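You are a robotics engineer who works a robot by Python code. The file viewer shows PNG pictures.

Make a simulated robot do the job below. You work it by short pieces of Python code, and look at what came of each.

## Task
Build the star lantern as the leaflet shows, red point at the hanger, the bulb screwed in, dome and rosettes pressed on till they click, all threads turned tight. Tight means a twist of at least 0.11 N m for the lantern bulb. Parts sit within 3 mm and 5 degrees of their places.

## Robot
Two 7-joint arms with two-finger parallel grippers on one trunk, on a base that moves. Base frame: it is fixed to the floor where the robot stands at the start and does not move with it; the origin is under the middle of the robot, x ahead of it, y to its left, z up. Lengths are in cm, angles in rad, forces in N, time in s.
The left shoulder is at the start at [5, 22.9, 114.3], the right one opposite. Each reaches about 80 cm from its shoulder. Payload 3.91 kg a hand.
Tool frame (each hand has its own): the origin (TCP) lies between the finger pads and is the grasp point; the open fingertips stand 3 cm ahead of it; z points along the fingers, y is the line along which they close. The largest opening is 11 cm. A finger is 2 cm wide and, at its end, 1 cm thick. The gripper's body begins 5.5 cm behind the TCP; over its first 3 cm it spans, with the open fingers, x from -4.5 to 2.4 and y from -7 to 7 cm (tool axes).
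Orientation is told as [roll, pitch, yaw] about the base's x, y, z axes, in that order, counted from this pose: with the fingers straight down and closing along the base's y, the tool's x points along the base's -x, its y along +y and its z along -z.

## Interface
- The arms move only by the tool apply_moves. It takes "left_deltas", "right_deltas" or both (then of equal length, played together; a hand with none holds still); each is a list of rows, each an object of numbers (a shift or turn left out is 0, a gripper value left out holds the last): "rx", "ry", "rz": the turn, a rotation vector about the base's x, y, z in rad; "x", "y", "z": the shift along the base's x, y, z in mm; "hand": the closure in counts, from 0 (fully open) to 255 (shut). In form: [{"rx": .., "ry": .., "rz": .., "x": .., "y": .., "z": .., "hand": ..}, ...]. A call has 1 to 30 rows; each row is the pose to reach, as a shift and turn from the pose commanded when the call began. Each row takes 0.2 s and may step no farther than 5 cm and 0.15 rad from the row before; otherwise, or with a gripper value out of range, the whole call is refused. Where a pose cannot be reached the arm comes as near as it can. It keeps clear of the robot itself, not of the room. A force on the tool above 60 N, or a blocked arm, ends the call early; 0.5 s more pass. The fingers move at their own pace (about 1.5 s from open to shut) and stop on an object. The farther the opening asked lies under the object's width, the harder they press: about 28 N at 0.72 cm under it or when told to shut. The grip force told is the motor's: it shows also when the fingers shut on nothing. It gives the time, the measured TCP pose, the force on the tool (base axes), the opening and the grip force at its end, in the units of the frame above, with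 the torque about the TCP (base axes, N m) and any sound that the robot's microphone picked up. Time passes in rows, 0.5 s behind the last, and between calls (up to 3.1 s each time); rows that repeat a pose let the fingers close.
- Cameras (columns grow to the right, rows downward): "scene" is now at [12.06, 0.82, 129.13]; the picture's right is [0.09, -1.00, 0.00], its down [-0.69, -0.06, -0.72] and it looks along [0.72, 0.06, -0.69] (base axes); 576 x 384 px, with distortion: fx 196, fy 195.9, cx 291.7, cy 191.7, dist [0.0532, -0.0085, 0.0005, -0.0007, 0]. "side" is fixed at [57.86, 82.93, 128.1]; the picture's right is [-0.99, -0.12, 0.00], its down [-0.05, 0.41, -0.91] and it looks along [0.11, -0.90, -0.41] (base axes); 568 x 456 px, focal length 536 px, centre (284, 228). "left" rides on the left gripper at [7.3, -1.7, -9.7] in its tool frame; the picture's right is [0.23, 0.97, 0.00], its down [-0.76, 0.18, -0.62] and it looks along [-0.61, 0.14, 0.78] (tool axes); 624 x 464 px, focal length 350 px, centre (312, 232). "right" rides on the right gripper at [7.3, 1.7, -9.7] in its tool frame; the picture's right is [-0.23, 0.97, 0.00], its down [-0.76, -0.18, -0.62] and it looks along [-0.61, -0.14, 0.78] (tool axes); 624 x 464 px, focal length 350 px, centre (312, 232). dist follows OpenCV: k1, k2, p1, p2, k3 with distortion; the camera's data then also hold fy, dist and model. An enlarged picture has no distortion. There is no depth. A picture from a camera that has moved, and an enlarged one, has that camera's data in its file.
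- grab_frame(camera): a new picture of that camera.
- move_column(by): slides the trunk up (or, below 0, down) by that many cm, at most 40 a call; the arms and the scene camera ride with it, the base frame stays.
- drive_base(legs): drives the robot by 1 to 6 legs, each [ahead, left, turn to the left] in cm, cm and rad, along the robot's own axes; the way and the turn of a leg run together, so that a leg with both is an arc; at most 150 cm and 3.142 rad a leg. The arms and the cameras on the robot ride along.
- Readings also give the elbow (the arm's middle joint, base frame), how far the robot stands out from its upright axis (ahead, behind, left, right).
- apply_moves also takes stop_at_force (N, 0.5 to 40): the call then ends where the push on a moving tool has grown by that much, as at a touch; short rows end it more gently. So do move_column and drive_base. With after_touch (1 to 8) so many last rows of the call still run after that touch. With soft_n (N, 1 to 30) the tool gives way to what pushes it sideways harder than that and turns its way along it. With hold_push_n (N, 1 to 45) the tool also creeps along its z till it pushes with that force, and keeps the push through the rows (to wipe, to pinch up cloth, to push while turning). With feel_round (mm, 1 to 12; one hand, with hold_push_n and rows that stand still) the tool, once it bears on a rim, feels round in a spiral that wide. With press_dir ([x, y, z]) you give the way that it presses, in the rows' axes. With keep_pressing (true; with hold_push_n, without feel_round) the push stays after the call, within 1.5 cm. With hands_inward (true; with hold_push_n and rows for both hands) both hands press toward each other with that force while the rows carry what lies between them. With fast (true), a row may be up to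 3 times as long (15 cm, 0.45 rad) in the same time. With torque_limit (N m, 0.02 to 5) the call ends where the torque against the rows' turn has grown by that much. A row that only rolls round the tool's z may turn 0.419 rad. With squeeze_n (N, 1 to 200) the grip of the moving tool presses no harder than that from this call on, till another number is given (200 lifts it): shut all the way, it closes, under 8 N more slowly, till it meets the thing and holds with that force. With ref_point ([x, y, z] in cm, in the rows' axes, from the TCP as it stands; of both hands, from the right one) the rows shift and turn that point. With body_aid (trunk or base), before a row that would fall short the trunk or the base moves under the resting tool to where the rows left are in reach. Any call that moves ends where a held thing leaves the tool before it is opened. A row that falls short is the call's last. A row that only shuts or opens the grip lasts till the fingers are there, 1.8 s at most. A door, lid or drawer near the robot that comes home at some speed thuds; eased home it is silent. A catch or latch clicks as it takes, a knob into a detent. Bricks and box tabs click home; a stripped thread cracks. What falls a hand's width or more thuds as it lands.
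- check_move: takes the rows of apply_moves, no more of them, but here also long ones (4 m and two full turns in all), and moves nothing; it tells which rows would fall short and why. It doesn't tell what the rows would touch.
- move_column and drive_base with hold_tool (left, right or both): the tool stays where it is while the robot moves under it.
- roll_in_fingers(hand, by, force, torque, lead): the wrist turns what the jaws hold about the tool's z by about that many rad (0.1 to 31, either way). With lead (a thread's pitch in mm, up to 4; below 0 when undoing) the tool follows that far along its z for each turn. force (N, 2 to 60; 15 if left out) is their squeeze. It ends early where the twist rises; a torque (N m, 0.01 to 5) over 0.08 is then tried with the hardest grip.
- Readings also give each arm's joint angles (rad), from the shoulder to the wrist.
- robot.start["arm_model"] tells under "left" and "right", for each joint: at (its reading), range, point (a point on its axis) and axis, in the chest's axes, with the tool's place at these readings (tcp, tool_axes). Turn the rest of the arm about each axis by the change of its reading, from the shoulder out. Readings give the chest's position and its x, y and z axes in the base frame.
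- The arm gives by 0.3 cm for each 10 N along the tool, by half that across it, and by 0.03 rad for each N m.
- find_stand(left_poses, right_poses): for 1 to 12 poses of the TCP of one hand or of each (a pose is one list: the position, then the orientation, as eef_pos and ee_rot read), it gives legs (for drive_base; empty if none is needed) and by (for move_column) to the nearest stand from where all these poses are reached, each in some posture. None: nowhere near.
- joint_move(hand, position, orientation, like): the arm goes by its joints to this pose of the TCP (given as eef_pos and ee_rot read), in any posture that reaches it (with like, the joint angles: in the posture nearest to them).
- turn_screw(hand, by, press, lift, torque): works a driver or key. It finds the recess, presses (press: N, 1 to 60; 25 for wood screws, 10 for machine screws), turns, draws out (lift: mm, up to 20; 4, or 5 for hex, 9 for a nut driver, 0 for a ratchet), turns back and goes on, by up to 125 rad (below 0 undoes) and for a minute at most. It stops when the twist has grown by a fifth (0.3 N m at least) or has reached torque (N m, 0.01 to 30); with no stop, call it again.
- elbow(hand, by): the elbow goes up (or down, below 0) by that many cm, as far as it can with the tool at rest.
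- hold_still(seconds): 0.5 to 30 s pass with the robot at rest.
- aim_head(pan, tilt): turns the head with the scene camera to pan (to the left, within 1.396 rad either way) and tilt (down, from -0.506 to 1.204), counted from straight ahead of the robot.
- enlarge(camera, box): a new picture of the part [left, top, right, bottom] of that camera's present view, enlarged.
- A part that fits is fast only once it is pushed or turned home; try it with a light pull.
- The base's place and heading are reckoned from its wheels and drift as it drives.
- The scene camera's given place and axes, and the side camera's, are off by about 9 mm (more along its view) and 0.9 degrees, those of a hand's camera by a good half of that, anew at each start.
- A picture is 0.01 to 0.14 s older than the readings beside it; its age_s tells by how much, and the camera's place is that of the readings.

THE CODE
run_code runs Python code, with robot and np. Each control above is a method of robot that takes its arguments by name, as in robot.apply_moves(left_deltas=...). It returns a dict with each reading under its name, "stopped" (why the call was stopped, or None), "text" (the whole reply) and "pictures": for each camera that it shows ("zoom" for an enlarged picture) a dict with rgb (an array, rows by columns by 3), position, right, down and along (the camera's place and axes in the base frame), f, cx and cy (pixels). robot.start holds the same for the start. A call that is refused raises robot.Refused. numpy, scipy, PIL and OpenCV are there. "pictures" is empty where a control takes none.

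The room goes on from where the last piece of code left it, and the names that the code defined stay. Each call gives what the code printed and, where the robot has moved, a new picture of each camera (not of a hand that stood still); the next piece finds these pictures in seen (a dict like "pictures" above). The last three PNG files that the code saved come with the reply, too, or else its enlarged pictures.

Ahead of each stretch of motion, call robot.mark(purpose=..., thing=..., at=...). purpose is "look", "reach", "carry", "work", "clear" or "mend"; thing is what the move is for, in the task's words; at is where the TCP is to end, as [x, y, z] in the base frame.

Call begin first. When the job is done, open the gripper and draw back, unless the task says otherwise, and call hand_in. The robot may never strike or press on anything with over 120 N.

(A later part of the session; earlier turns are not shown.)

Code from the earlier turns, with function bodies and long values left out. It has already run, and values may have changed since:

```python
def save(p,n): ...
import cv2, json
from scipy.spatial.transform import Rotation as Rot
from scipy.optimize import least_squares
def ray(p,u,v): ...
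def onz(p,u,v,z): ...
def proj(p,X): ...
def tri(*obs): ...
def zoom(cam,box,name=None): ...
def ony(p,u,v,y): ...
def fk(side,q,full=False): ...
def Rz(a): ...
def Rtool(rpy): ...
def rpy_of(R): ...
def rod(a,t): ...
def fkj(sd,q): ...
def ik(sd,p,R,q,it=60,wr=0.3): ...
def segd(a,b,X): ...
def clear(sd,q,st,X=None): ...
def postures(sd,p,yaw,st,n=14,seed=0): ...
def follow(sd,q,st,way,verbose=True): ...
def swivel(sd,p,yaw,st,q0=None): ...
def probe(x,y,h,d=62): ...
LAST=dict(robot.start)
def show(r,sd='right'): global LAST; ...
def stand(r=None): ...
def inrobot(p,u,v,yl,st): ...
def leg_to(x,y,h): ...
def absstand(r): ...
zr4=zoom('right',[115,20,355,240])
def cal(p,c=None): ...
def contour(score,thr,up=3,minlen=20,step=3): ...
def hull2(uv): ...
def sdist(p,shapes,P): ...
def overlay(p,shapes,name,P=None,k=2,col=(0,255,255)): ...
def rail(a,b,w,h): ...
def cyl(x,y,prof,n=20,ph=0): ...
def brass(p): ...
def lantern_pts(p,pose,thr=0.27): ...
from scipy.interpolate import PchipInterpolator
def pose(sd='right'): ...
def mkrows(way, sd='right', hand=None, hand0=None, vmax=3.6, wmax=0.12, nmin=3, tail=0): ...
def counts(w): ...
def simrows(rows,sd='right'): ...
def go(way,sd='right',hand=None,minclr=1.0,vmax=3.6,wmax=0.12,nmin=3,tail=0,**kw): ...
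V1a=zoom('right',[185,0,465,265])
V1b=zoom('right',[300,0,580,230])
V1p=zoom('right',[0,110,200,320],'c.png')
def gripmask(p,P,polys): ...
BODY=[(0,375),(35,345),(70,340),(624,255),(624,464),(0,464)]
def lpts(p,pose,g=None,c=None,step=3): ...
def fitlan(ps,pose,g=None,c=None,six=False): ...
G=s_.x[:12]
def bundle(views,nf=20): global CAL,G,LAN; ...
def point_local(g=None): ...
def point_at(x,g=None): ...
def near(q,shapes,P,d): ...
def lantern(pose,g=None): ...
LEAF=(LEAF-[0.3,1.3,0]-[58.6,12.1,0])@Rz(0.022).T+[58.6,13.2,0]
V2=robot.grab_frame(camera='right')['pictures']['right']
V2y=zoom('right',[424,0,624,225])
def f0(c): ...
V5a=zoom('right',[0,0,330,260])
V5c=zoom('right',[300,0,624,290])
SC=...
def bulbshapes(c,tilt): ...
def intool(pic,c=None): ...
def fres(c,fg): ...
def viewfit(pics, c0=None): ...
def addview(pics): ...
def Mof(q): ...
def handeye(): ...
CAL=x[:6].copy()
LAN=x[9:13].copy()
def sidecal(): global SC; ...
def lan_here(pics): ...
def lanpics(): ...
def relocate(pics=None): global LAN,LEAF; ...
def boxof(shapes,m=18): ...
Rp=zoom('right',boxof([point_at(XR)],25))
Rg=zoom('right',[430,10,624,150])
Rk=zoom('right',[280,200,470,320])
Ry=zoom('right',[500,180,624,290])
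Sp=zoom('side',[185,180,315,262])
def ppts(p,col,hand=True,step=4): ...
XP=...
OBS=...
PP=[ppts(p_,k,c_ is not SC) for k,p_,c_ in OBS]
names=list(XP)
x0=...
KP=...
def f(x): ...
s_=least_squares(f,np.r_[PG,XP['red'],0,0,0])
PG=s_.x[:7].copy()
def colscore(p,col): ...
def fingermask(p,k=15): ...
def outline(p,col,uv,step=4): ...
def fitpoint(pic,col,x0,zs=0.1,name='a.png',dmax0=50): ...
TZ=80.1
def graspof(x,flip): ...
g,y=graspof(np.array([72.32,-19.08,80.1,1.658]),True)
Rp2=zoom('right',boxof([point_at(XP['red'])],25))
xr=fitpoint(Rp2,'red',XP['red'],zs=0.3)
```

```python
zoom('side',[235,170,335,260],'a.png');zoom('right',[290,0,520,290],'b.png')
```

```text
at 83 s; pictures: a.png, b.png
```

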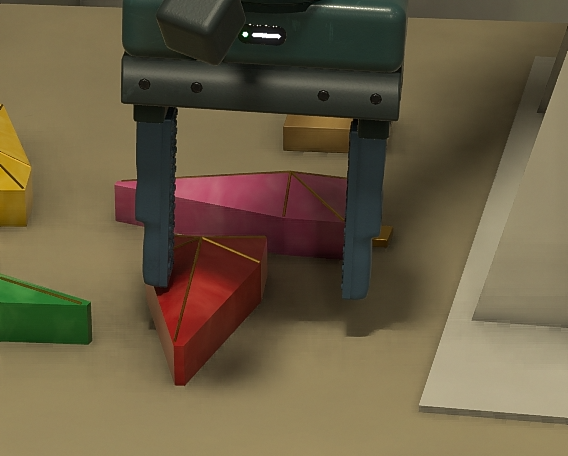

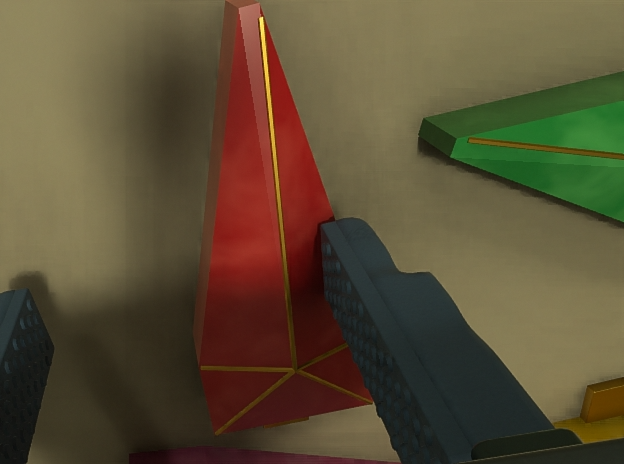

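```python
robot.mark(purpose='mend',thing='red point',at=[74.5,-18.5,88])
rows=[dict(z=5),dict(z=11),dict(z=17),dict(z=24),dict(x=4,y=-2,z=31),dict(x=10,y=-5,z=37,hand=counts(8.5)),dict(x=16,y=-8,z=40),dict(x=20,y=-10,z=41),dict(x=22,y=-11,z=41)]
r=show(robot.apply_moves(right_deltas=rows))
x0=np.array([74.6,-20.5,80.1,1.55]);Rp2=zoom('right',boxof([point_at(x0)],35));xr=fitpoint(Rp2,'red',x0,zs=0.2,dmax0=80);print(graspof(xr,True))
```

```text
stop: None | t 85.3 pos [74.56, -18.4, 87.86] rot [-0.001, 0.001, -1.484] F [-0.1, 0.7, 0.1] T [0.02, 0.01, -0.02] open 8.47 grip 0.1
   q [1.534, 1.656, -2.232, 1.552, -1.548, 0.873, -0.66] elbow [60.42, -36.8, 126.41] chest [10.45, -16.36, 127.43] base [10.58, -16.27, 1.115]
   >> right joints allow a turn about the tool's z of: [3.665, -2.269] / stops so far: 2
red [ 75.337 -23.222  80.118   1.639] fit 0.43 255 308
(array([ 75.228, -21.626,  83.85 ]), np.float64(-1.5030504499728896))
at 85 s; pictures: scene, right, left, side, a.png
```

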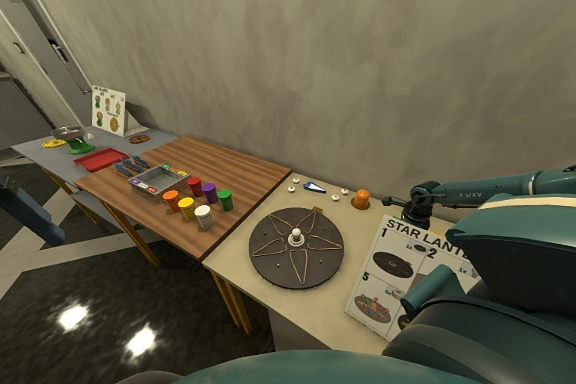

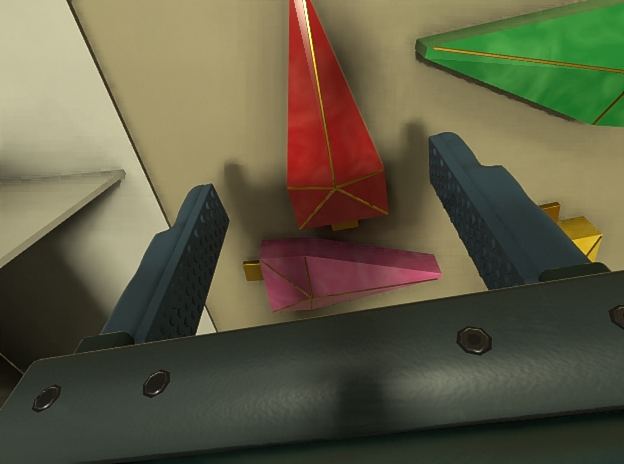

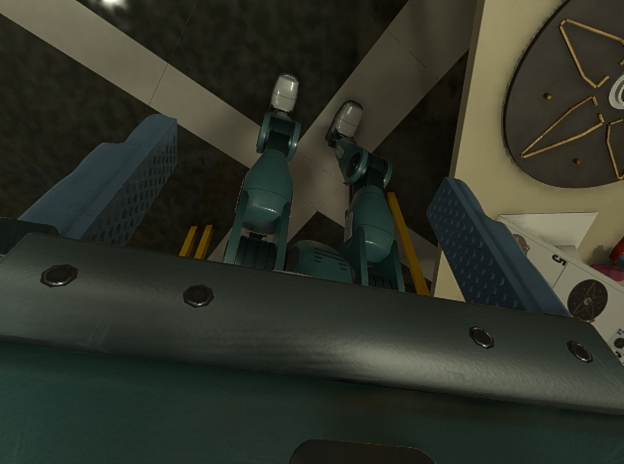

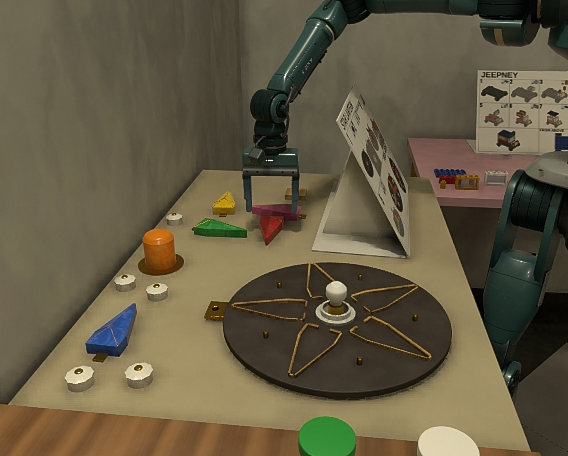

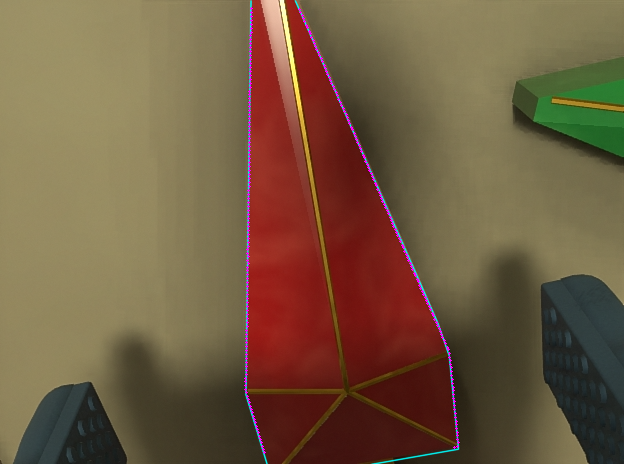

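```python
XP['red']=xr;g,y=graspof(xr,True)
robot.mark(purpose='reach',thing='red point',at=[float(v) for v in g])
r=go([(g+[0,0.2,2.3],y),(g,y)],vmax=0.8,stop_at_force=5,hand=counts(7.6))
Rp3=zoom('right',boxof([point_at(xr)],25));xr=fitpoint(Rp3,'red',xr,zs=0.3);print(graspof(xr,True))
```

```text
sim: 9 rows q [ 1.47  1.59 -2.36  1.43 -1.39  0.69 -0.77] elbow [ 61. -35. 126.] min clr (6.1, 'fore') err 0.01
stop: None | t 88.2 pos [75.08, -21.77, 83.9] rot [-0.002, 0.0, -1.5] F [-0.3, -0.6, 0.4] T [0.02, -0.03, -0.01] open 7.58 grip 0.1
   q [1.328, 1.588, -2.232, 1.431, -1.386, 0.681, -0.777] elbow [61.3, -34.98, 126.04] chest [10.44, -16.37, 127.46] base [10.58, -16.27, 1.115]
   >> right joints allow a turn about the tool's z of: [3.665, -2.269] / stops so far: 2
   clr {'up': 13.8, 'fore': 6.1, 'hand': 10.6, 'body': 6.2, 'cam': 13.5}
red [ 75.299 -23.23   80.255   1.637] fit 0.61 243 370
(array([ 75.193, -21.633,  83.85 ]), np.float64(-1.5048554144846582))
at 88 s; pictures: scene, right, side, a.png
```

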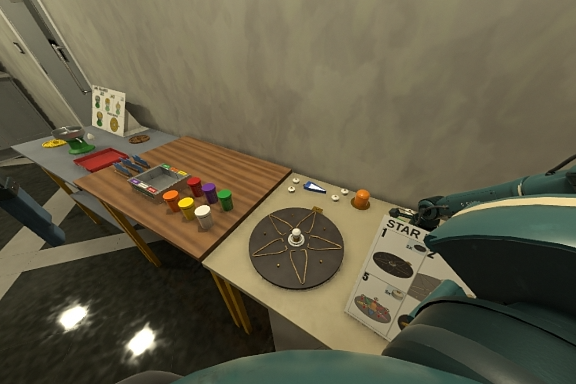

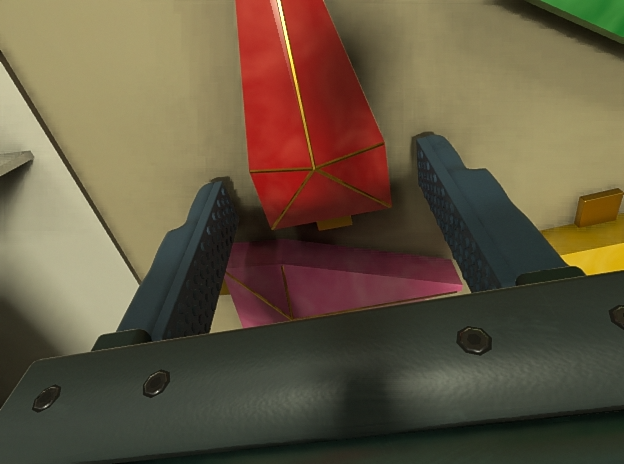

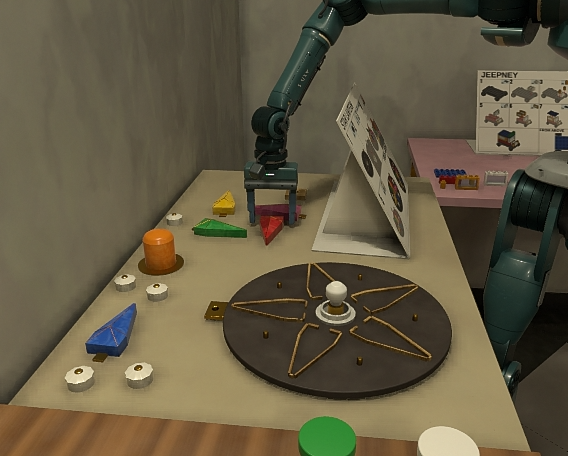

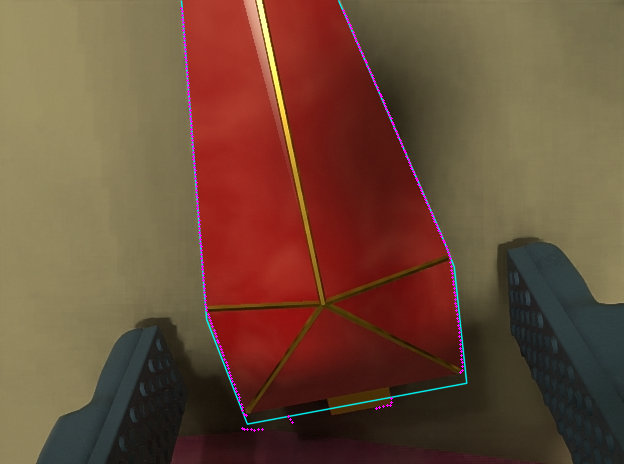

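```python
r=show(robot.apply_moves(right_deltas=[dict(x=1,y=2,hand=counts(6.2)),dict(x=1,y=2,hand=255)],squeeze_n=20))
assert 4.4<r['right_opening']<5.2
SLOT={'red':0,'green':1,'yellow':2,'blue':-2,'pink':-1}
def slot(col,r0=5.04):
    a=LAN[3]+SLOT[col]*2*np.pi/5;return np.r_[LAN[:2]+r0*np.array([np.cos(a),np.sin(a)]),LAN[2],a]
t,y=graspof(slot('red'),True);t[2]=LAN[2]+3.75;p,_=pose()
robot.mark(purpose='carry',thing='red point',at=[float(v) for v in t])
r=go([(p+[0,0.3,4],-1.5),([74,-10,91],-1.9),([69,6,90.5],-2.75),(t+[0.3,-0.5,3.5],y),(t+[0,0,1.7],y)])
pics,c_=relocate()
Hr=zoom('right',[200,0,450,260],'a.png');Sr=zoom('side',[210,255,370,345],'b.png')
```

```text
stop: None | t 89.4 pos [75.18, -21.73, 83.79] rot [-0.002, 0.0, -1.5] F [-0.4, 0.5, 1.2] T [0.02, 0.02, -0.03] open 4.89 grip 17.5
   q [1.326, 1.583, -2.231, 1.428, -1.382, 0.681, -0.777] elbow [61.58, -35.1, 126.09] chest [10.44, -16.37, 127.46] base [10.58, -16.27, 1.115]
   >> right joints allow a turn about the tool's z of: [3.665, -2.094] / stops so far: 2
sim: 19 rows q [ 1.37  0.81 -1.98  1.2  -1.5   1.    1.49] elbow [ 62. -11. 122.] min clr (6.1, 'body') err 0.00
stop: None | t 93.7 pos [65.5, 13.64, 86.69] rot [0.0, -0.001, -3.118] F [-0.1, 0.0, -0.4] T [0.06, -0.02, 0.01] open 4.89 grip 18.6
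   q [1.326, 0.82, -1.906, 1.194, -1.539, 1.031, 1.482] elbow [62.01, -11.89, 120.93] chest [10.46, -16.42, 127.33] base [10.58, -16.27, 1.115]
   >> right joints allow a turn about the tool's z of: [1.396, -4.363] / stops so far: 2
   clr {'up': 9.2, 'fore': 6.7, 'hand': 19.5, 'body': 15.8, 'cam': 23.6}
LAN [58.894 13.401 81.676  0.027] tilt [-0.002 -0.013] fit 1.14
at 94 s; pictures: scene, right, side, a.png, b.png
```

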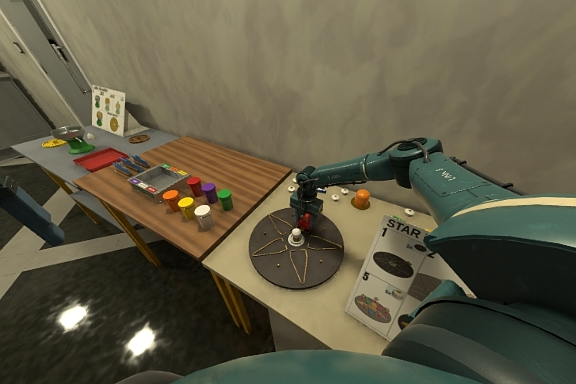

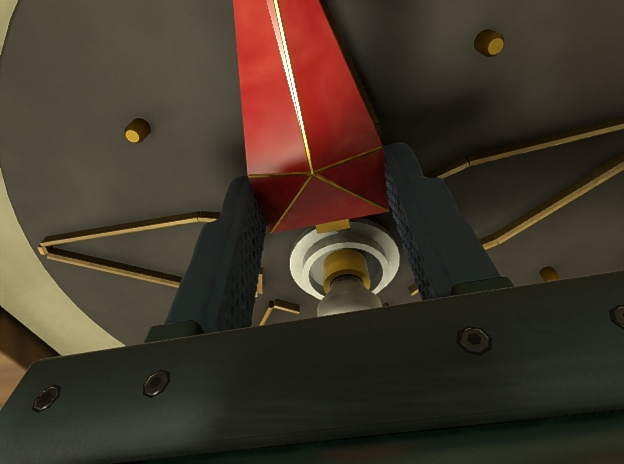

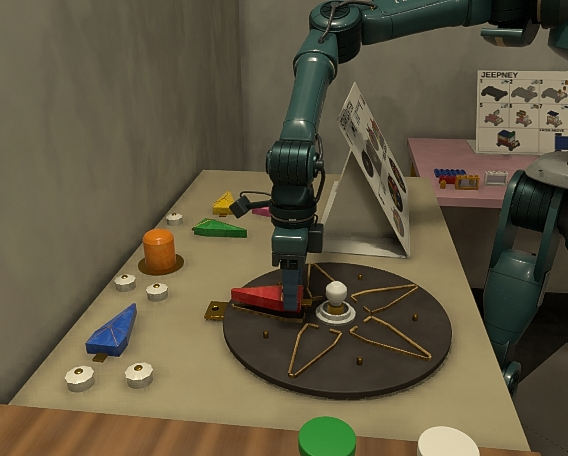

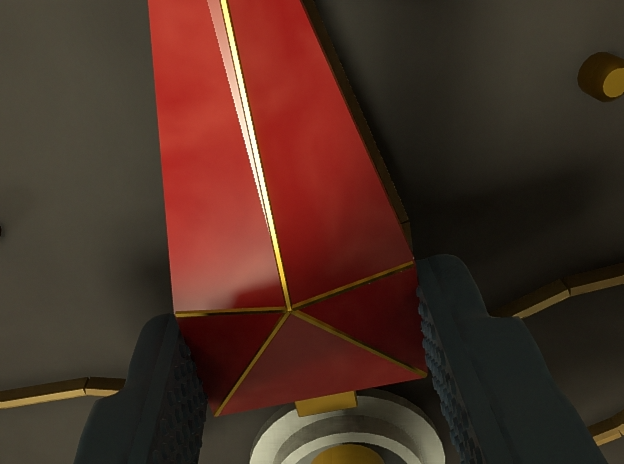

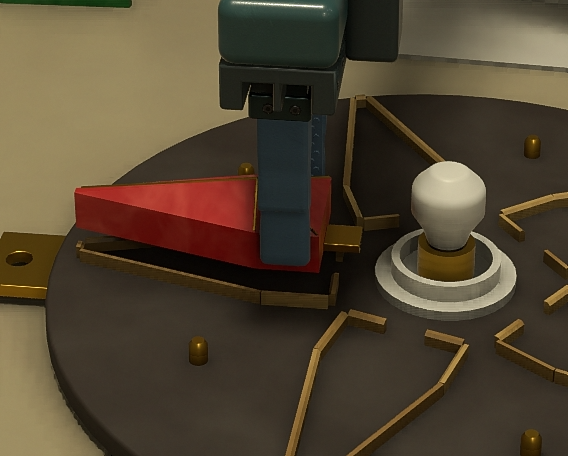

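```python
OCC=[]
lpts0=lpts
def lpts(p,pose,g=None,c=None,step=3):
    P=lpts0(p,pose,g,c,step)
    if OCC and len(P): q=cal(p,c);P=P[sdist(q,OCC,P)>q['f']*0.5/np.linalg.norm(q['position']-pose[:3])]
    return P
def gripmask(p,P,polys):
    u=(P[:,0]-p['cx'])/p['f']*349.6+312;v=(P[:,1]-p['cy'])/p['f']*349.6+232;keep=np.ones(len(P),bool)
    if p['rgb'].shape[1]!=624 or len(P)==0: return keep
    for pl in polys: keep&=np.array([cv2.pointPolygonTest(np.array(pl,np.float32),(float(a),float(b)),True)<-3 for a,b in zip(u,v)])
    return keep
# refit the frame's shape with the better calibration (free small error per view)
LAN=np.array([58.68,13.33,81.58,0.024])
views=[[zr4],[V1a,V1b],[V5a,V5c]];Ps=[[lpts(p_,LAN,step=5) for p_ in v] for v in views]
def f(x):
    sh=lantern(x[12:16],x[:12]);out=[]
    for k,v in enumerate(views):
        e=x[16+6*k:22+6*k];out+=[sdist(cal(p_,CAL+e),sh,P) for p_,P in zip(v,Ps[k])]+[np.repeat(e[:3]/.08,9),np.repeat(e[3:]/.003,9)]
    return np.concatenate(out+[[x[4]-17]])
s_=least_squares(f,np.r_[G,LAN,np.zeros(18)],loss='soft_l1',x_scale='jac',max_nfev=12);print(s_.x[:12],s_.x[12:16],np.median(np.abs(s_.fun)))
G=s_.x[:12].copy();LAN=s_.x[12:16].copy()
p,R=pose();held=np.array([64.2,13.6,83.1,0.024]);OCC=[point_at(held),cyl(*LAN[:2],[(3,81.6),(1.7,87)])]
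pics,c_=relocate(pics)
SL=zoom('side',[215,255,460,400]);OCC.append(cyl(p[0],p[1],[(3.5,83.5),(6,110)]));sidecal();OCC.pop()
def point6(x): return point_local()@(Rz(x[3])@Rot.from_rotvec([x[4],x[5],0]).as_matrix()).T+x[:3]
def fitheld(obs,x0):
    def f(x):
        V=point6(x);return np.concatenate([(proj(q,V[list(kp)])-np.array(list(kp.values()))).ravel() for q,kp in obs]+[x[4:6]/0.02])
    s_=least_squares(f,np.r_[x0[:4],0,0]);print('held',s_.x,np.round(s_.fun,1));return s_.x
kh={12:(289,309),11:(174,314),8:(415,262),6:(215,416),7:(427,376)};ks={10:(75,189),4:(76,226),0:(320,272),6:(322,231),7:(331,176)}
xh=fitheld([(cal(Hr),kh)],held);xh2=fitheld([(cal(Hr),kh),(cal(Sr,SC),ks)],held)
print('slot',slot('red'))
overlay(cal(seen['right'],CAL),lantern(LAN)+[point6(xh2)],'a.png');overlay(cal(Sr,SC),lantern(LAN)+[point6(xh2)],'b.png')
```

```text
[ 4.778  2.721  7.861  2.707 17.     0.409  0.365  0.56   0.886 12.178  0.418  0.999] [58.731 13.288 81.558  0.024] 0.3634040540107861
LAN [58.783 13.389 81.611  0.025] tilt [0.002 0.002] fit 0.58
held [64.044 13.464 83.092  0.02  -0.     0.008] [ 0.2  0.4  0.3 -0.4 -0.6  0.1 -0.6  0.1  0.7 -0.3 -0.   0.4]
held [64.097 13.465 83.2    0.018  0.009  0.005] [ 1.4  1.2 -0.5  0.5  1.  -0.  -1.2  1.7  1.9  0.3 -2.3  2.7 -1.4 -0.9 -1.  -1.3 -2.8  5.2  0.4  1.1  0.4  0.2]
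slot [63.822 13.514 81.611  0.025]
at 94 s; pictures: a.png, b.png
```

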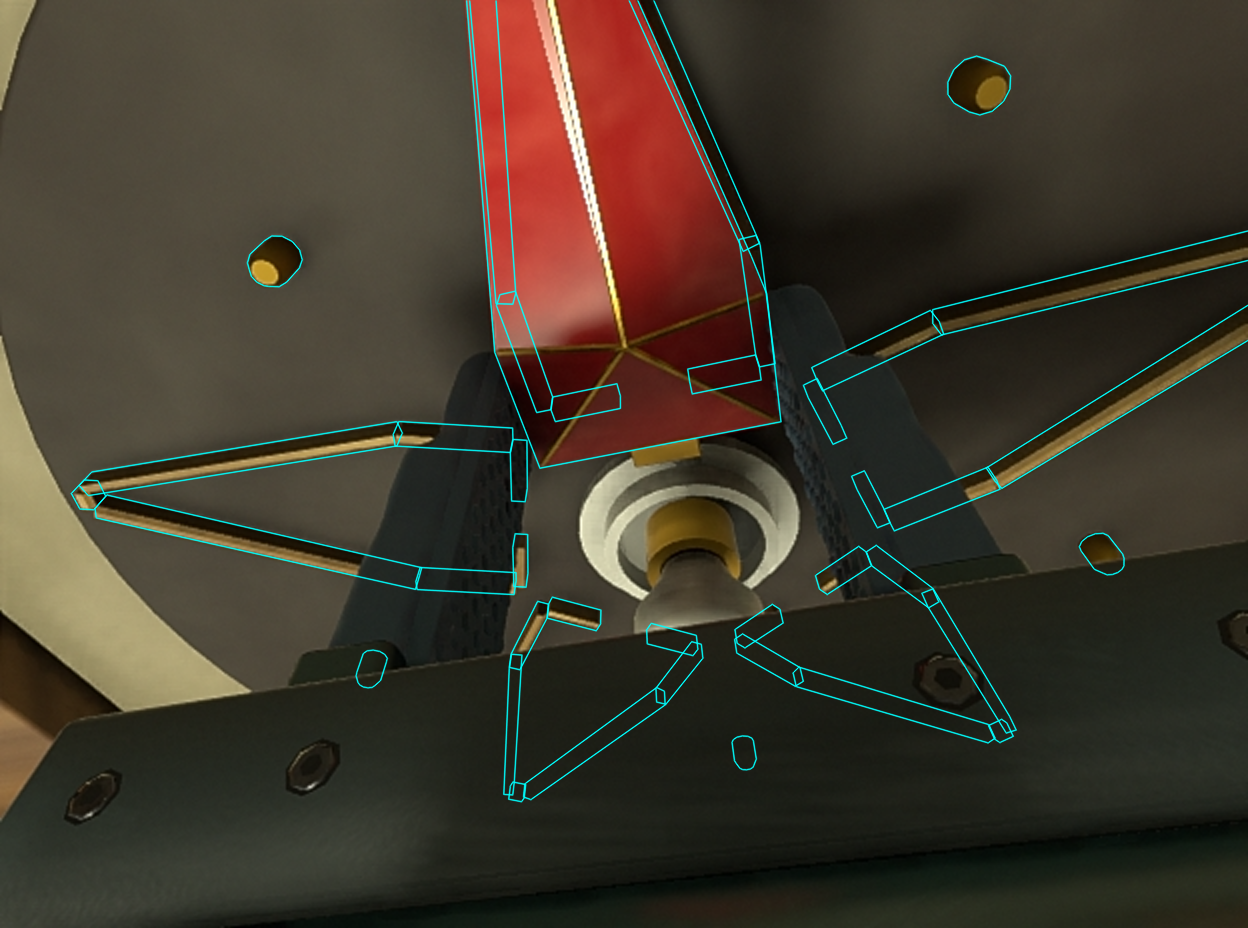

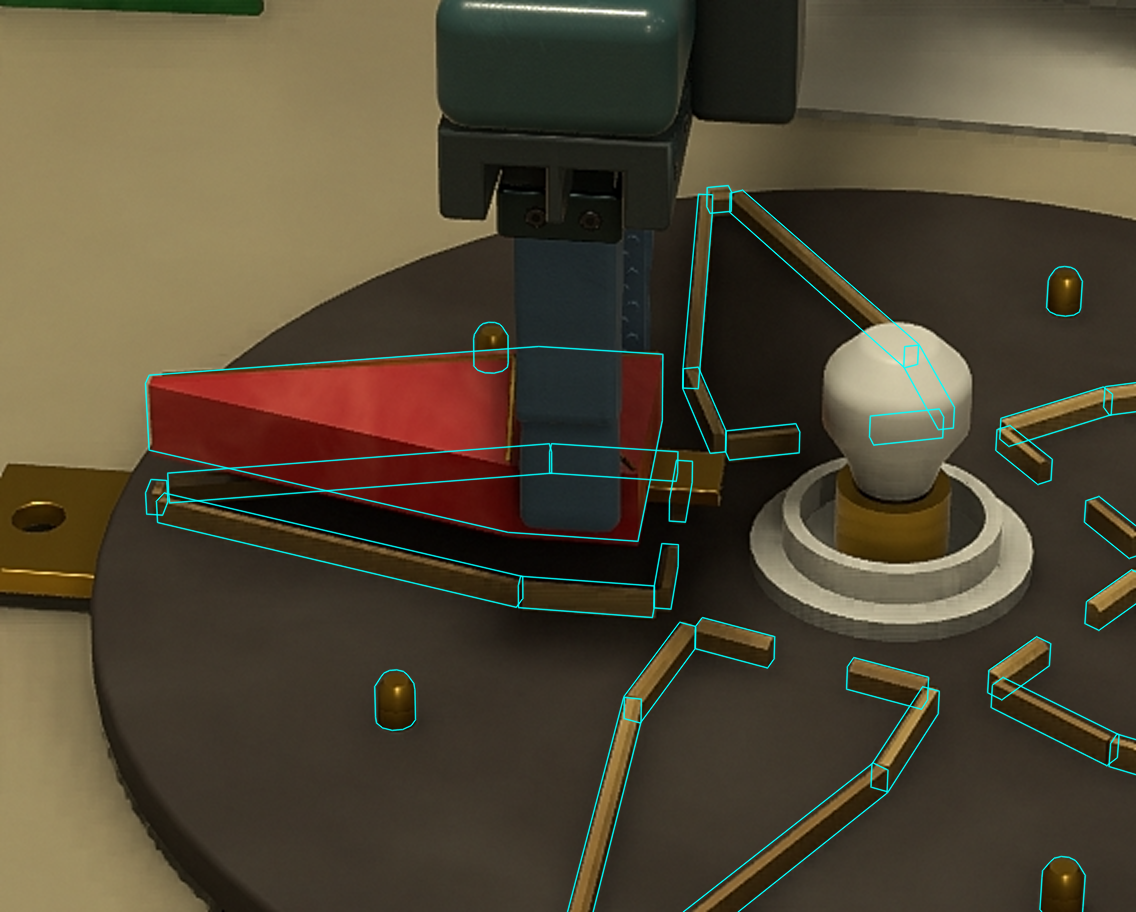

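```python
def settle(dx,dy,dyaw,dz,f=3,step=2.5,lead=2,**kw):
    n=int(np.ceil(dz*10/step));rows=[dict(x=float(dx*10*min(1,k/lead)),y=float(dy*10*min(1,k/lead)),rz=float(dyaw*min(1,k/lead)),z=float(-dz*10*k/n)) for k in range(1,n+1)]
    return show(robot.apply_moves(right_deltas=rows,stop_at_force=f,**kw))
r=settle(-0.26,0.06,0.005,1.7)
Hr2=zoom('right',[200,0,450,260],'a.png');Sr2=zoom('side',[210,255,370,345],'b.png')
```

```text
stop: stopped in row 7 (right hand): the force on the tool changed by as much as was asked; the commanded pose now lies on the row's line, as far along as the tool got | t 96.0 pos [65.05, 13.79, 85.33] rot [0.002, 0.002, -3.116] F [0.0, -1.7, -0.3] T [-0.08, -0.02, 0.02] open 4.89 grip 17.7
   q [1.293, 0.792, -1.906, 1.155, -1.539, 1.007, 1.477] elbow [61.48, -11.28, 120.4] chest [10.45, -16.44, 127.32] base [10.58, -16.27, 1.115]
   >> right joints allow a turn about the tool's z of: [1.396, -4.363] / stops so far: 2 / stopped in row 7 (right hand): the force on the tool changed by as much as was asked; the commanded pose now lies on the row's line, as far along as the tool got
at 96 s; pictures: scene, right, side, a.png, b.png
```

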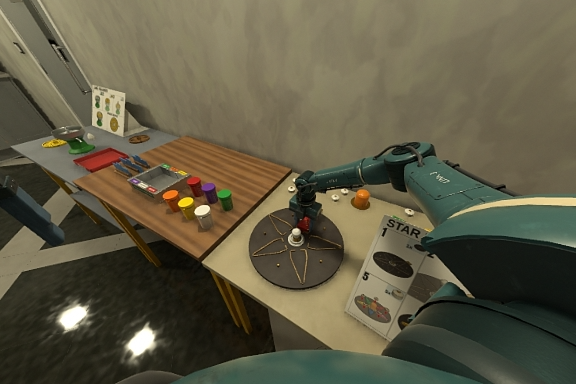

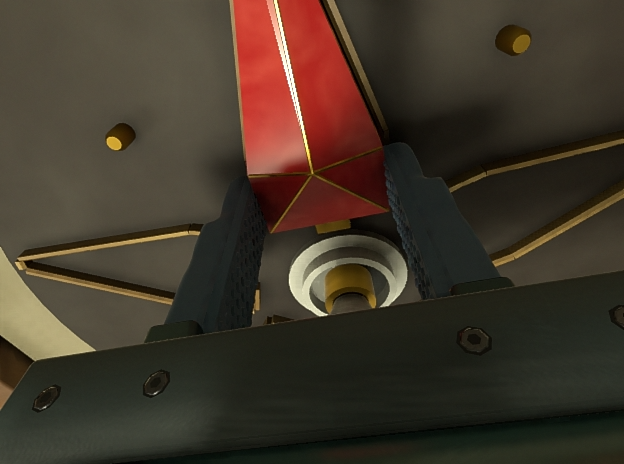

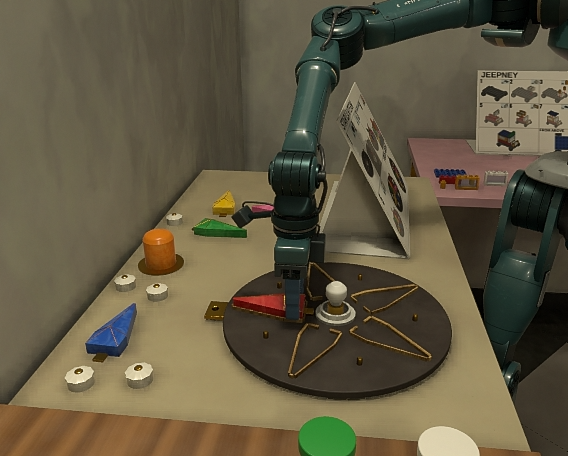

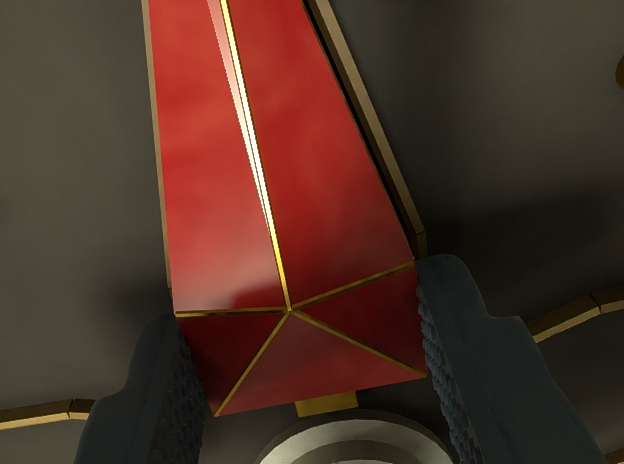

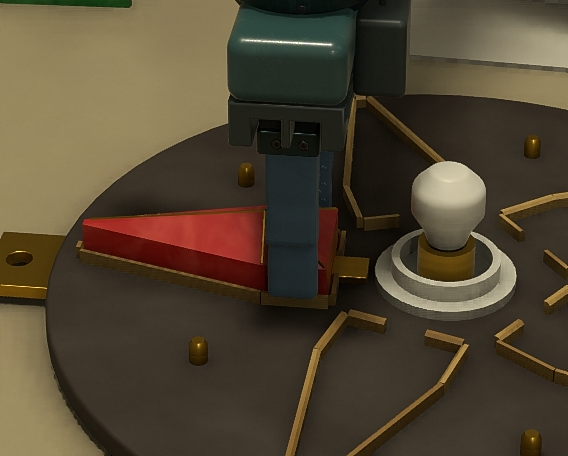

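```python
Sc=zoom('side',[220,140,340,270],'a.png');Sd=zoom('side',[305,100,425,265],'b.png')
q=cal(Sd,SC);im=Sd['rgb'].copy()
for u,v in proj(q,LEAF[list(range(16))+list(range(480,490))+list(range(464,480))+list(range(770,780))]): cv2.circle(im,(int(u),int(v)),2,(255,0,0),-1)
save(im,'b.png')
p,R=pose();q=cal(Sc,SC);im=Sc['rgb'].copy()
for pt,rad in [([7.3,1.7,-9.7],2.8),([9,2.1,-12],2.8),([0,0,-19],4.5),([0,0,-8],4.5),([-1,5,-7],4),([-1,-5,-7],4)]:
    X=p+R@np.array(pt);u,v=proj(q,X)[0];cv2.circle(im,(int(u),int(v)),int(rad*q['f']/((X-q['position'])@q['along'])),(255,0,0),1)
save(im,'a.png')
XP['pink']=fitpoint(Rk,'pink',[69.9,-27.5,80.15,-0.057],name=None);XP['yellow']=fitpoint(V2y,'yellow',[87.5,-26.7,80.15,-1.436],name=None);XP['green']=fitpoint(Rg,'green',[90.6,-17.3,80.15,2.93],name='c.png')
g,y=graspof(XP['pink'],False)
simrows(mkrows([(p+[0,0,4.5],-3.1),([72,3,92],-2.2),([77,-14,91],-1.1),([75.5,-27,89],-0.15),(g+[1.5,0,4],y)],wmax=0.14))
print(clear('right',ik('right',Rz(-1.115)@(g-[10.45,-16.44,127.32]),Rz(-1.115)@Rtool([0,0,y]),[1.3,1.8,-2.2,1.5,-1.4,.7,-2.3])[0],stand()))
```

```text
pink [ 69.92  -27.325  80.419  -0.058] fit 0.24 272 326
yellow [ 87.542 -26.277  80.081  -1.445] fit 0.28 196 226
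green [ 90.35  -17.412  80.081   2.934] fit 0.41 345 348
sim: 33 rows q [ 1.3   1.85 -2.1   1.61 -1.51  0.77 -2.26] elbow [ 57. -42. 128.] min clr (3.6, 'cam') err 0.01
({'up': np.float64(15.046336211859945), 'fore': np.float64(3.6186644187339265), 'hand': np.float64(7.278748735345403), 'body': np.float64(8.44135200003609), 'cam': np.float64(1.120684068418698)}, array([[ 27.43 , -19.196, 127.32 ],
       [ 33.213, -22.031, 127.32 ],
       [ 40.701, -27.519, 127.822],
       [ 58.929, -39.449, 127.358],
       [ 64.061, -36.398, 119.58 ],
       [ 71.515, -27.426, 102.851],
       [ 71.513, -27.423,  97.351]]))
at 96 s; pictures: b.png, a.png, c.png
```

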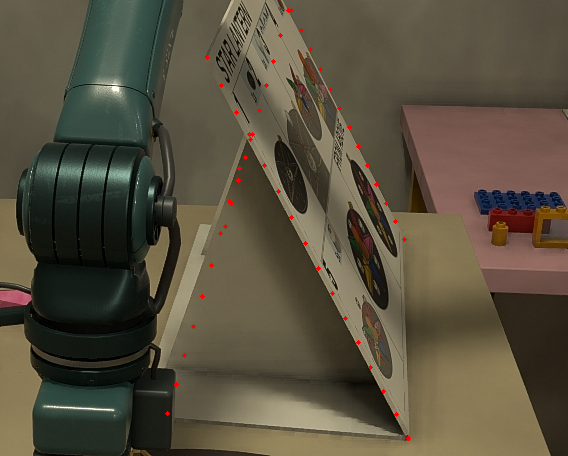

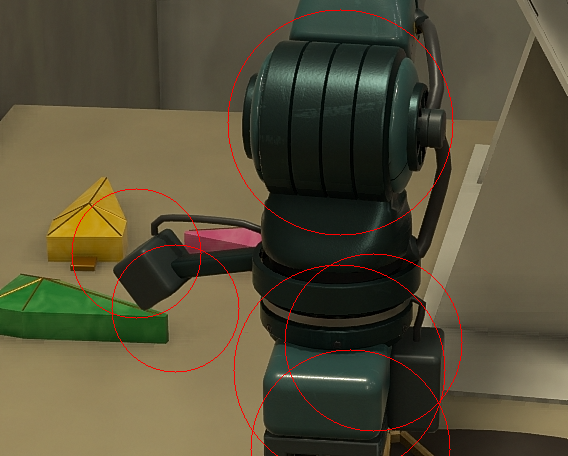

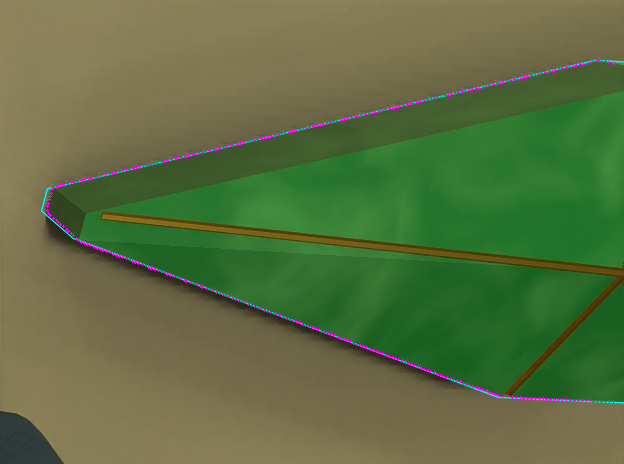

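```python
LEAF[480:,0]+=0.7
def clear(sd,q,st,X=None):
    X=LEAF if X is None else X
    t,Rt,P,J=fkj(sd,q);Rb=Rz(st[2]);o=np.array([st[0],st[1],st[3]])
    P=P@Rb.T+o;t=Rb@t+o;Rt=Rb@Rt;sg=1 if sd=='right' else -1
    T=lambda v:t+Rt@np.array(v)
    return dict(up=segd(P[1],P[3],X)-5.5,fore=segd(P[3],P[5],X)-5,hand=segd(P[5],T([0,0,-8]),X)-4.5,body=segd(T([-1,-5,-7]),T([-1,5,-7]),X)-4,cam=segd(T([7.9,1.85*sg,-10.5]),T([8.3,1.9*sg,-11.3]),X)-2.1),P
def mkrows(way,sd='right',hand=None,hand0=None,vmax=3.6,wmax=0.135,nmin=3,tail=0):
    p0,Ra=pose(sd);K=[np.zeros(6)]
    for p,o in way:
        R=Ra if o is None else (Rtool([0,0,o]) if np.isscalar(o) else np.array(o))
        rv=Rot.from_matrix(R@Ra.T).as_rotvec();n=np.linalg.norm(rv)
        if n>1e-6:
            alt=rv*(1-2*np.pi/n)
            if np.linalg.norm(alt-K[-1][3:])<np.linalg.norm(rv-K[-1][3:]):rv=alt
        K.append(np.r_[np.array(p,float)-p0,rv])
    cost=lambda d:np.maximum(np.linalg.norm(d[:,:3],axis=1)/vmax,np.linalg.norm(d[:,3:],axis=1)/wmax)+1e-9
    K=np.array(K);S=np.r_[0,np.cumsum(cost(np.diff(K,axis=0))**0.75)];fi=PchipInterpolator(S/S[-1],K,axis=0)
    uu=np.linspace(0,1,400);A=np.r_[0,np.cumsum(cost(np.diff(fi(uu),axis=0)))];n=max(nmin,int(np.ceil(A[-1]+1.4)))
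    w=np.array([min(1,0.45+0.4*min(k,n-1-k)) for k in range(n)]);Q=fi(np.interp(np.cumsum(w)/w.sum()*A[-1],A,uu))
    rows=[dict(x=float(q[0]*10),y=float(q[1]*10),z=float(q[2]*10),rx=float(q[3]),ry=float(q[4]),rz=float(q[5])) for q in Q]
    if hand is not None:
        for r_ in rows[(hand0 or 0):]:r_['hand']=int(hand)
    return rows+[dict(rows[-1]) for _ in range(tail)]
def go(way,sd='right',hand=None,hand0=0,minclr=1.0,vmax=3.6,wmax=0.135,nmin=3,tail=0,dry=False,**kw):
    rows=mkrows(way,sd,hand,hand0,vmax=vmax,wmax=wmax,nmin=nmin,tail=tail);assert len(rows)<=30,len(rows)
    c,e=simrows(rows,sd);assert c>=minclr,'too near the leaflet'
    t=robot.check_move(**{sd+'_deltas':rows})['text'];assert t.startswith('every row is in reach'),t
    if dry: return
    r=show(robot.apply_moves(**{sd+'_deltas':rows},**kw),sd)
    print('   clr',{k:round(float(v),1) for k,v in clear(sd,np.array(LAST[sd+'_joint angles']),stand())[0].items()});return r
def graspof(x,flip): return np.r_[x[:2]+1.5*np.array([np.cos(x[3]),np.sin(x[3])]),TZ+3.85],x[3]-(np.pi if flip else 0)
p,_=pose();g,y=graspof(XP['pink'],False)
way=[(p+[0,0,4],-3.08),([72,3,92],-2.2),([77,-14,91],-1.1),([75.5,-26,89.5],-0.25),(g+[1.0,0,4.2],y)]
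go(way,wmax=0.143,dry=True)
robot.mark(purpose='clear',thing='red point',at=[float(v) for v in p+[0,0,4]])
r=show(robot.apply_moves(right_deltas=[dict(hand=counts(6.2))]))
robot.mark(purpose='reach',thing='pink point',at=[float(v) for v in g])
r=go(way,wmax=0.143,hand=counts(7.6),hand0=3)
Pk=zoom('right',boxof([point_at(XP['pink'])],30));xk=fitpoint(Pk,'pink',np.r_[XP['pink'][:2],80.15,XP['pink'][3]],zs=0.1);print(graspof(xk,False))
Sr3=zoom('side',[210,255,370,345],'b.png')
```

```text
sim: 24 rows q [ 1.29  1.87 -2.09  1.64 -1.53  0.78 -2.23] elbow [ 57. -42. 128.] min clr (3.7, 'cam') err 0.00
stop: None | t 96.7 pos [65.12, 13.87, 85.26] rot [0.0, 0.002, -3.116] F [0.3, -0.3, -0.2] T [-0.03, 0.03, 0.0] open 6.22 grip 0.0
   q [1.293, 0.787, -1.904, 1.148, -1.538, 1.009, 1.473] elbow [61.54, -11.42, 120.25] chest [10.45, -16.43, 127.33] base [10.58, -16.27, 1.115]
   >> right joints allow a turn about the tool's z of: [1.396, -4.363] / stops so far: 2
sim: 24 rows q [ 1.3   1.87 -2.09  1.64 -1.53  0.78 -2.23] elbow [ 57. -42. 128.] min clr (3.7, 'cam') err 0.00
stop: None | t 101.8 pos [72.5, -27.59, 88.44] rot [0.003, -0.007, -0.059] F [0.2, -0.3, -0.8] T [0.02, 0.0, 0.01] open 7.61 grip 0.1
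   q [1.286, 1.88, -2.082, 1.655, -1.541, 0.778, -2.231] elbow [56.76, -42.43, 128.7] chest [10.44, -16.42, 127.3] base [10.58, -16.27, 1.115]
   >> right joints allow a turn about the tool's z of: [5.236, -0.698] / stops so far: 2
   clr {'up': 16.3, 'fore': 5.4, 'hand': 7.8, 'body': 9.6, 'cam': 3.5}
pink [ 69.725 -27.635  80.226  -0.054] fit 0.41 245 286
(array([ 71.222, -27.716,  83.95 ]), np.float64(-0.053627462034132246))
at 102 s; pictures: scene, right, side, a.png, b.png
```

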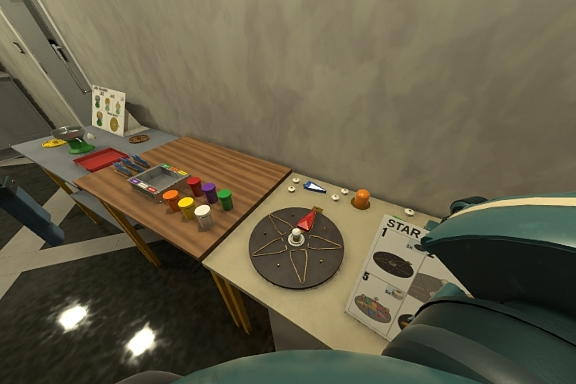

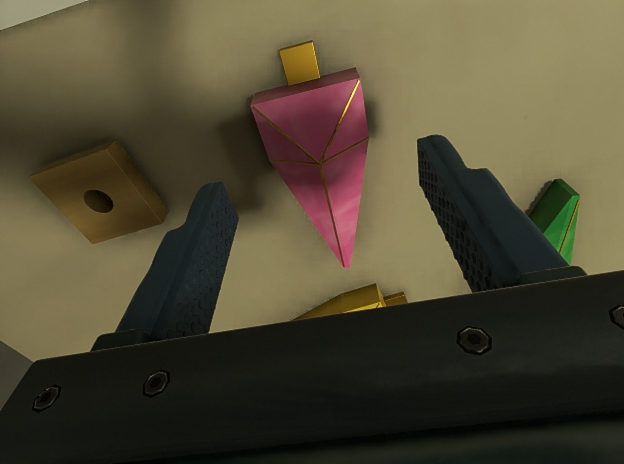

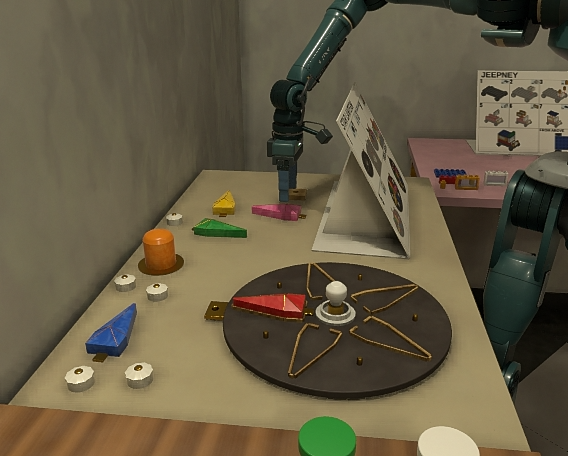

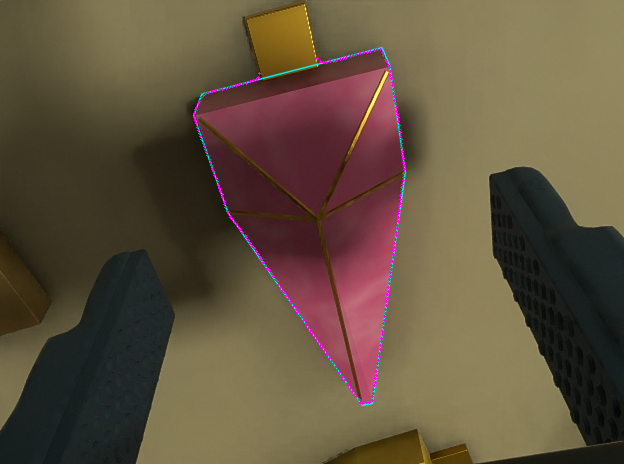

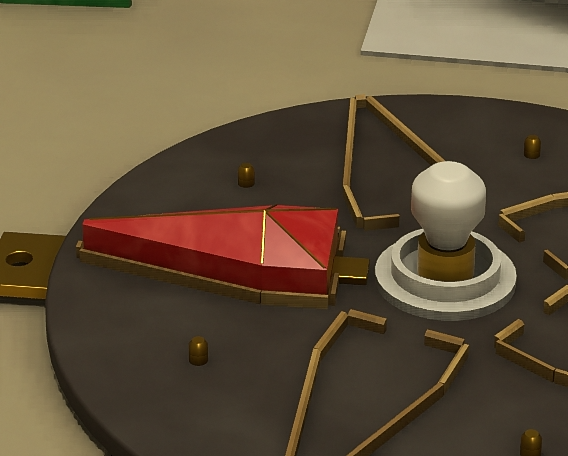

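```python
def pickpoint(col,x,flip):
    g,y=graspof(x,flip)
    robot.mark(purpose='reach',thing=col+' point',at=[float(v) for v in g])
    r=go([(g+[0,0,2.2],y),(g,y)],vmax=0.9,stop_at_force=5);assert r['stopped'] is None
    pic=zoom('right',boxof([point_at(x)],25));x2=fitpoint(pic,col,x,zs=0.2,name=None);g2,y2=graspof(x2,flip);d=(g2-pose()[0])*10;print('rest',d)
    assert np.linalg.norm(d[:2])<5
    row=dict(x=float(d[0]*.7),y=float(d[1]*.7),z=float(d[2]*.7))
    r=show(robot.apply_moves(right_deltas=[dict(row,hand=counts(6.2)),dict(row,hand=255)],squeeze_n=20));assert 4.6<r['right_opening']<5.15
def measure_held(col,flip):
    global OCC
    p,R=pose();a=rpy_of(R)[2]+(np.pi if flip else 0);x0=np.r_[p[:2]-1.5*np.array([np.cos(a),np.sin(a)]),p[2]-3.7,a]
    pic=zoom('right',boxof([point_at(x0)],20));xh=fitpoint(pic,col,x0,zs=0.15)
    OCC=[point_at(xh),cyl(*LAN[:2],[(3,81.6),(1.7,87)]),rail(xh[:2],xh[:2]-1.7*np.array([np.cos(a),np.sin(a)]),1.6,0.4)+[0,0,xh[2]]]+PLACED
    pics,c_=relocate();s0=slot(col);da=(s0[3]-xh[3]+np.pi)%(2*np.pi)-np.pi
    d=s0[:3]-(p+Rz(da)@(xh[:3]-p));print('slot',s0,'move',d,da)
    overlay(cal(robot.grab_frame(camera='right')['pictures']['right']),lantern(LAN),'c.png',k=1)
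    return d,da
def placed(col):
    s0=slot(col);a=s0[3];return [point_at(s0),rail(s0[:2],s0[:2]-1.7*np.array([np.cos(a),np.sin(a)]),1.6,0.4)+[0,0,s0[2]]]
PLACED=placed('red')
pickpoint('pink',xk,False)
t,y=graspof(slot('pink'),False);t[2]=LAN[2]+3.7;p,_=pose()
robot.mark(purpose='carry',thing='pink point',at=[float(v) for v in t])
r=go([(p+[0.7,0.3,4],-0.06),([75,-19,90.5],-0.3),([73,-4,91],-0.75),(t+[2.5,-1.5,5],y+0.05),(t+[0,0,1.6],y)])
d,da=measure_held('pink',False);zoom('side',[240,225,380,345],'b.png')
```

```text
sim: 7 rows q [ 1.27  1.77 -2.24  1.6  -1.51  0.61 -2.2 ] elbow [ 59. -40. 127.] min clr (1.3, 'cam') err 0.01
stop: None | t 104.3 pos [71.25, -27.73, 83.6] rot [-0.006, 0.002, -0.051] F [0.2, -0.2, -0.2] T [0.03, 0.01, 0.0] open 7.61 grip 0.1
   q [1.241, 1.754, -2.224, 1.588, -1.492, 0.599, -2.204] elbow [58.78, -39.66, 127.34] chest [10.45, -16.42, 127.3] base [10.58, -16.27, 1.115]
   >> right joints allow a turn about the tool's z of: [5.236, -0.698] / stops so far: 2
   clr {'up': 15.2, 'fore': 3.4, 'hand': 6.2, 'body': 7.5, 'cam': 1.3}
pink [ 69.864 -27.579  80.226  -0.056] fit 0.55 170 247
rest [1.115 0.674 3.5  ]
stop: None | t 105.6 pos [71.27, -27.48, 83.9] rot [-0.004, 0.002, -0.051] F [-0.1, -0.7, -0.7] T [0.02, -0.01, -0.01] open 4.92 grip 17.7
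   q [1.243, 1.758, -2.211, 1.59, -1.494, 0.613, -2.204] elbow [58.88, -39.18, 127.51] chest [10.45, -16.42, 127.3] base [10.58, -16.27, 1.115]
   >> right joints allow a turn about the tool's z of: [5.236, -0.698] / stops so far: 2
sim: 15 rows q [ 1.31  1.02 -1.9   1.59 -1.74  1.02 -0.16] elbow [ 64. -18. 122.] min clr (2.1, 'cam') err 0.00
stop: None | t 109.1 pos [60.84, 7.1, 86.77] rot [0.002, 0.0, -1.229] F [-0.1, 0.0, -0.4] T [-0.01, -0.04, -0.01] open 4.92 grip 17.4
   q [1.278, 1.026, -1.874, 1.588, -1.759, 1.025, -0.159] elbow [63.69, -18.22, 121.38] chest [10.45, -16.42, 127.33] base [10.58, -16.27, 1.115]
   >> right joints allow a turn about the tool's z of: [3.142, -2.793] / stops so far: 2
   clr {'up': 9.8, 'fore': 3.4, 'hand': 12.5, 'body': 10.5, 'cam': 23.2}
pink [60.379  8.81  83.277 -1.276] fit 1.35 101 209
LAN [58.749 13.325 81.515  0.023] tilt [0.008 0.003] fit 0.42
slot [60.415  8.569 81.515 -1.234] move [ 0.108 -0.221 -1.763] 0.04239319404852093
at 109 s; pictures: scene, right, side, a.png, c.png, b.png
```

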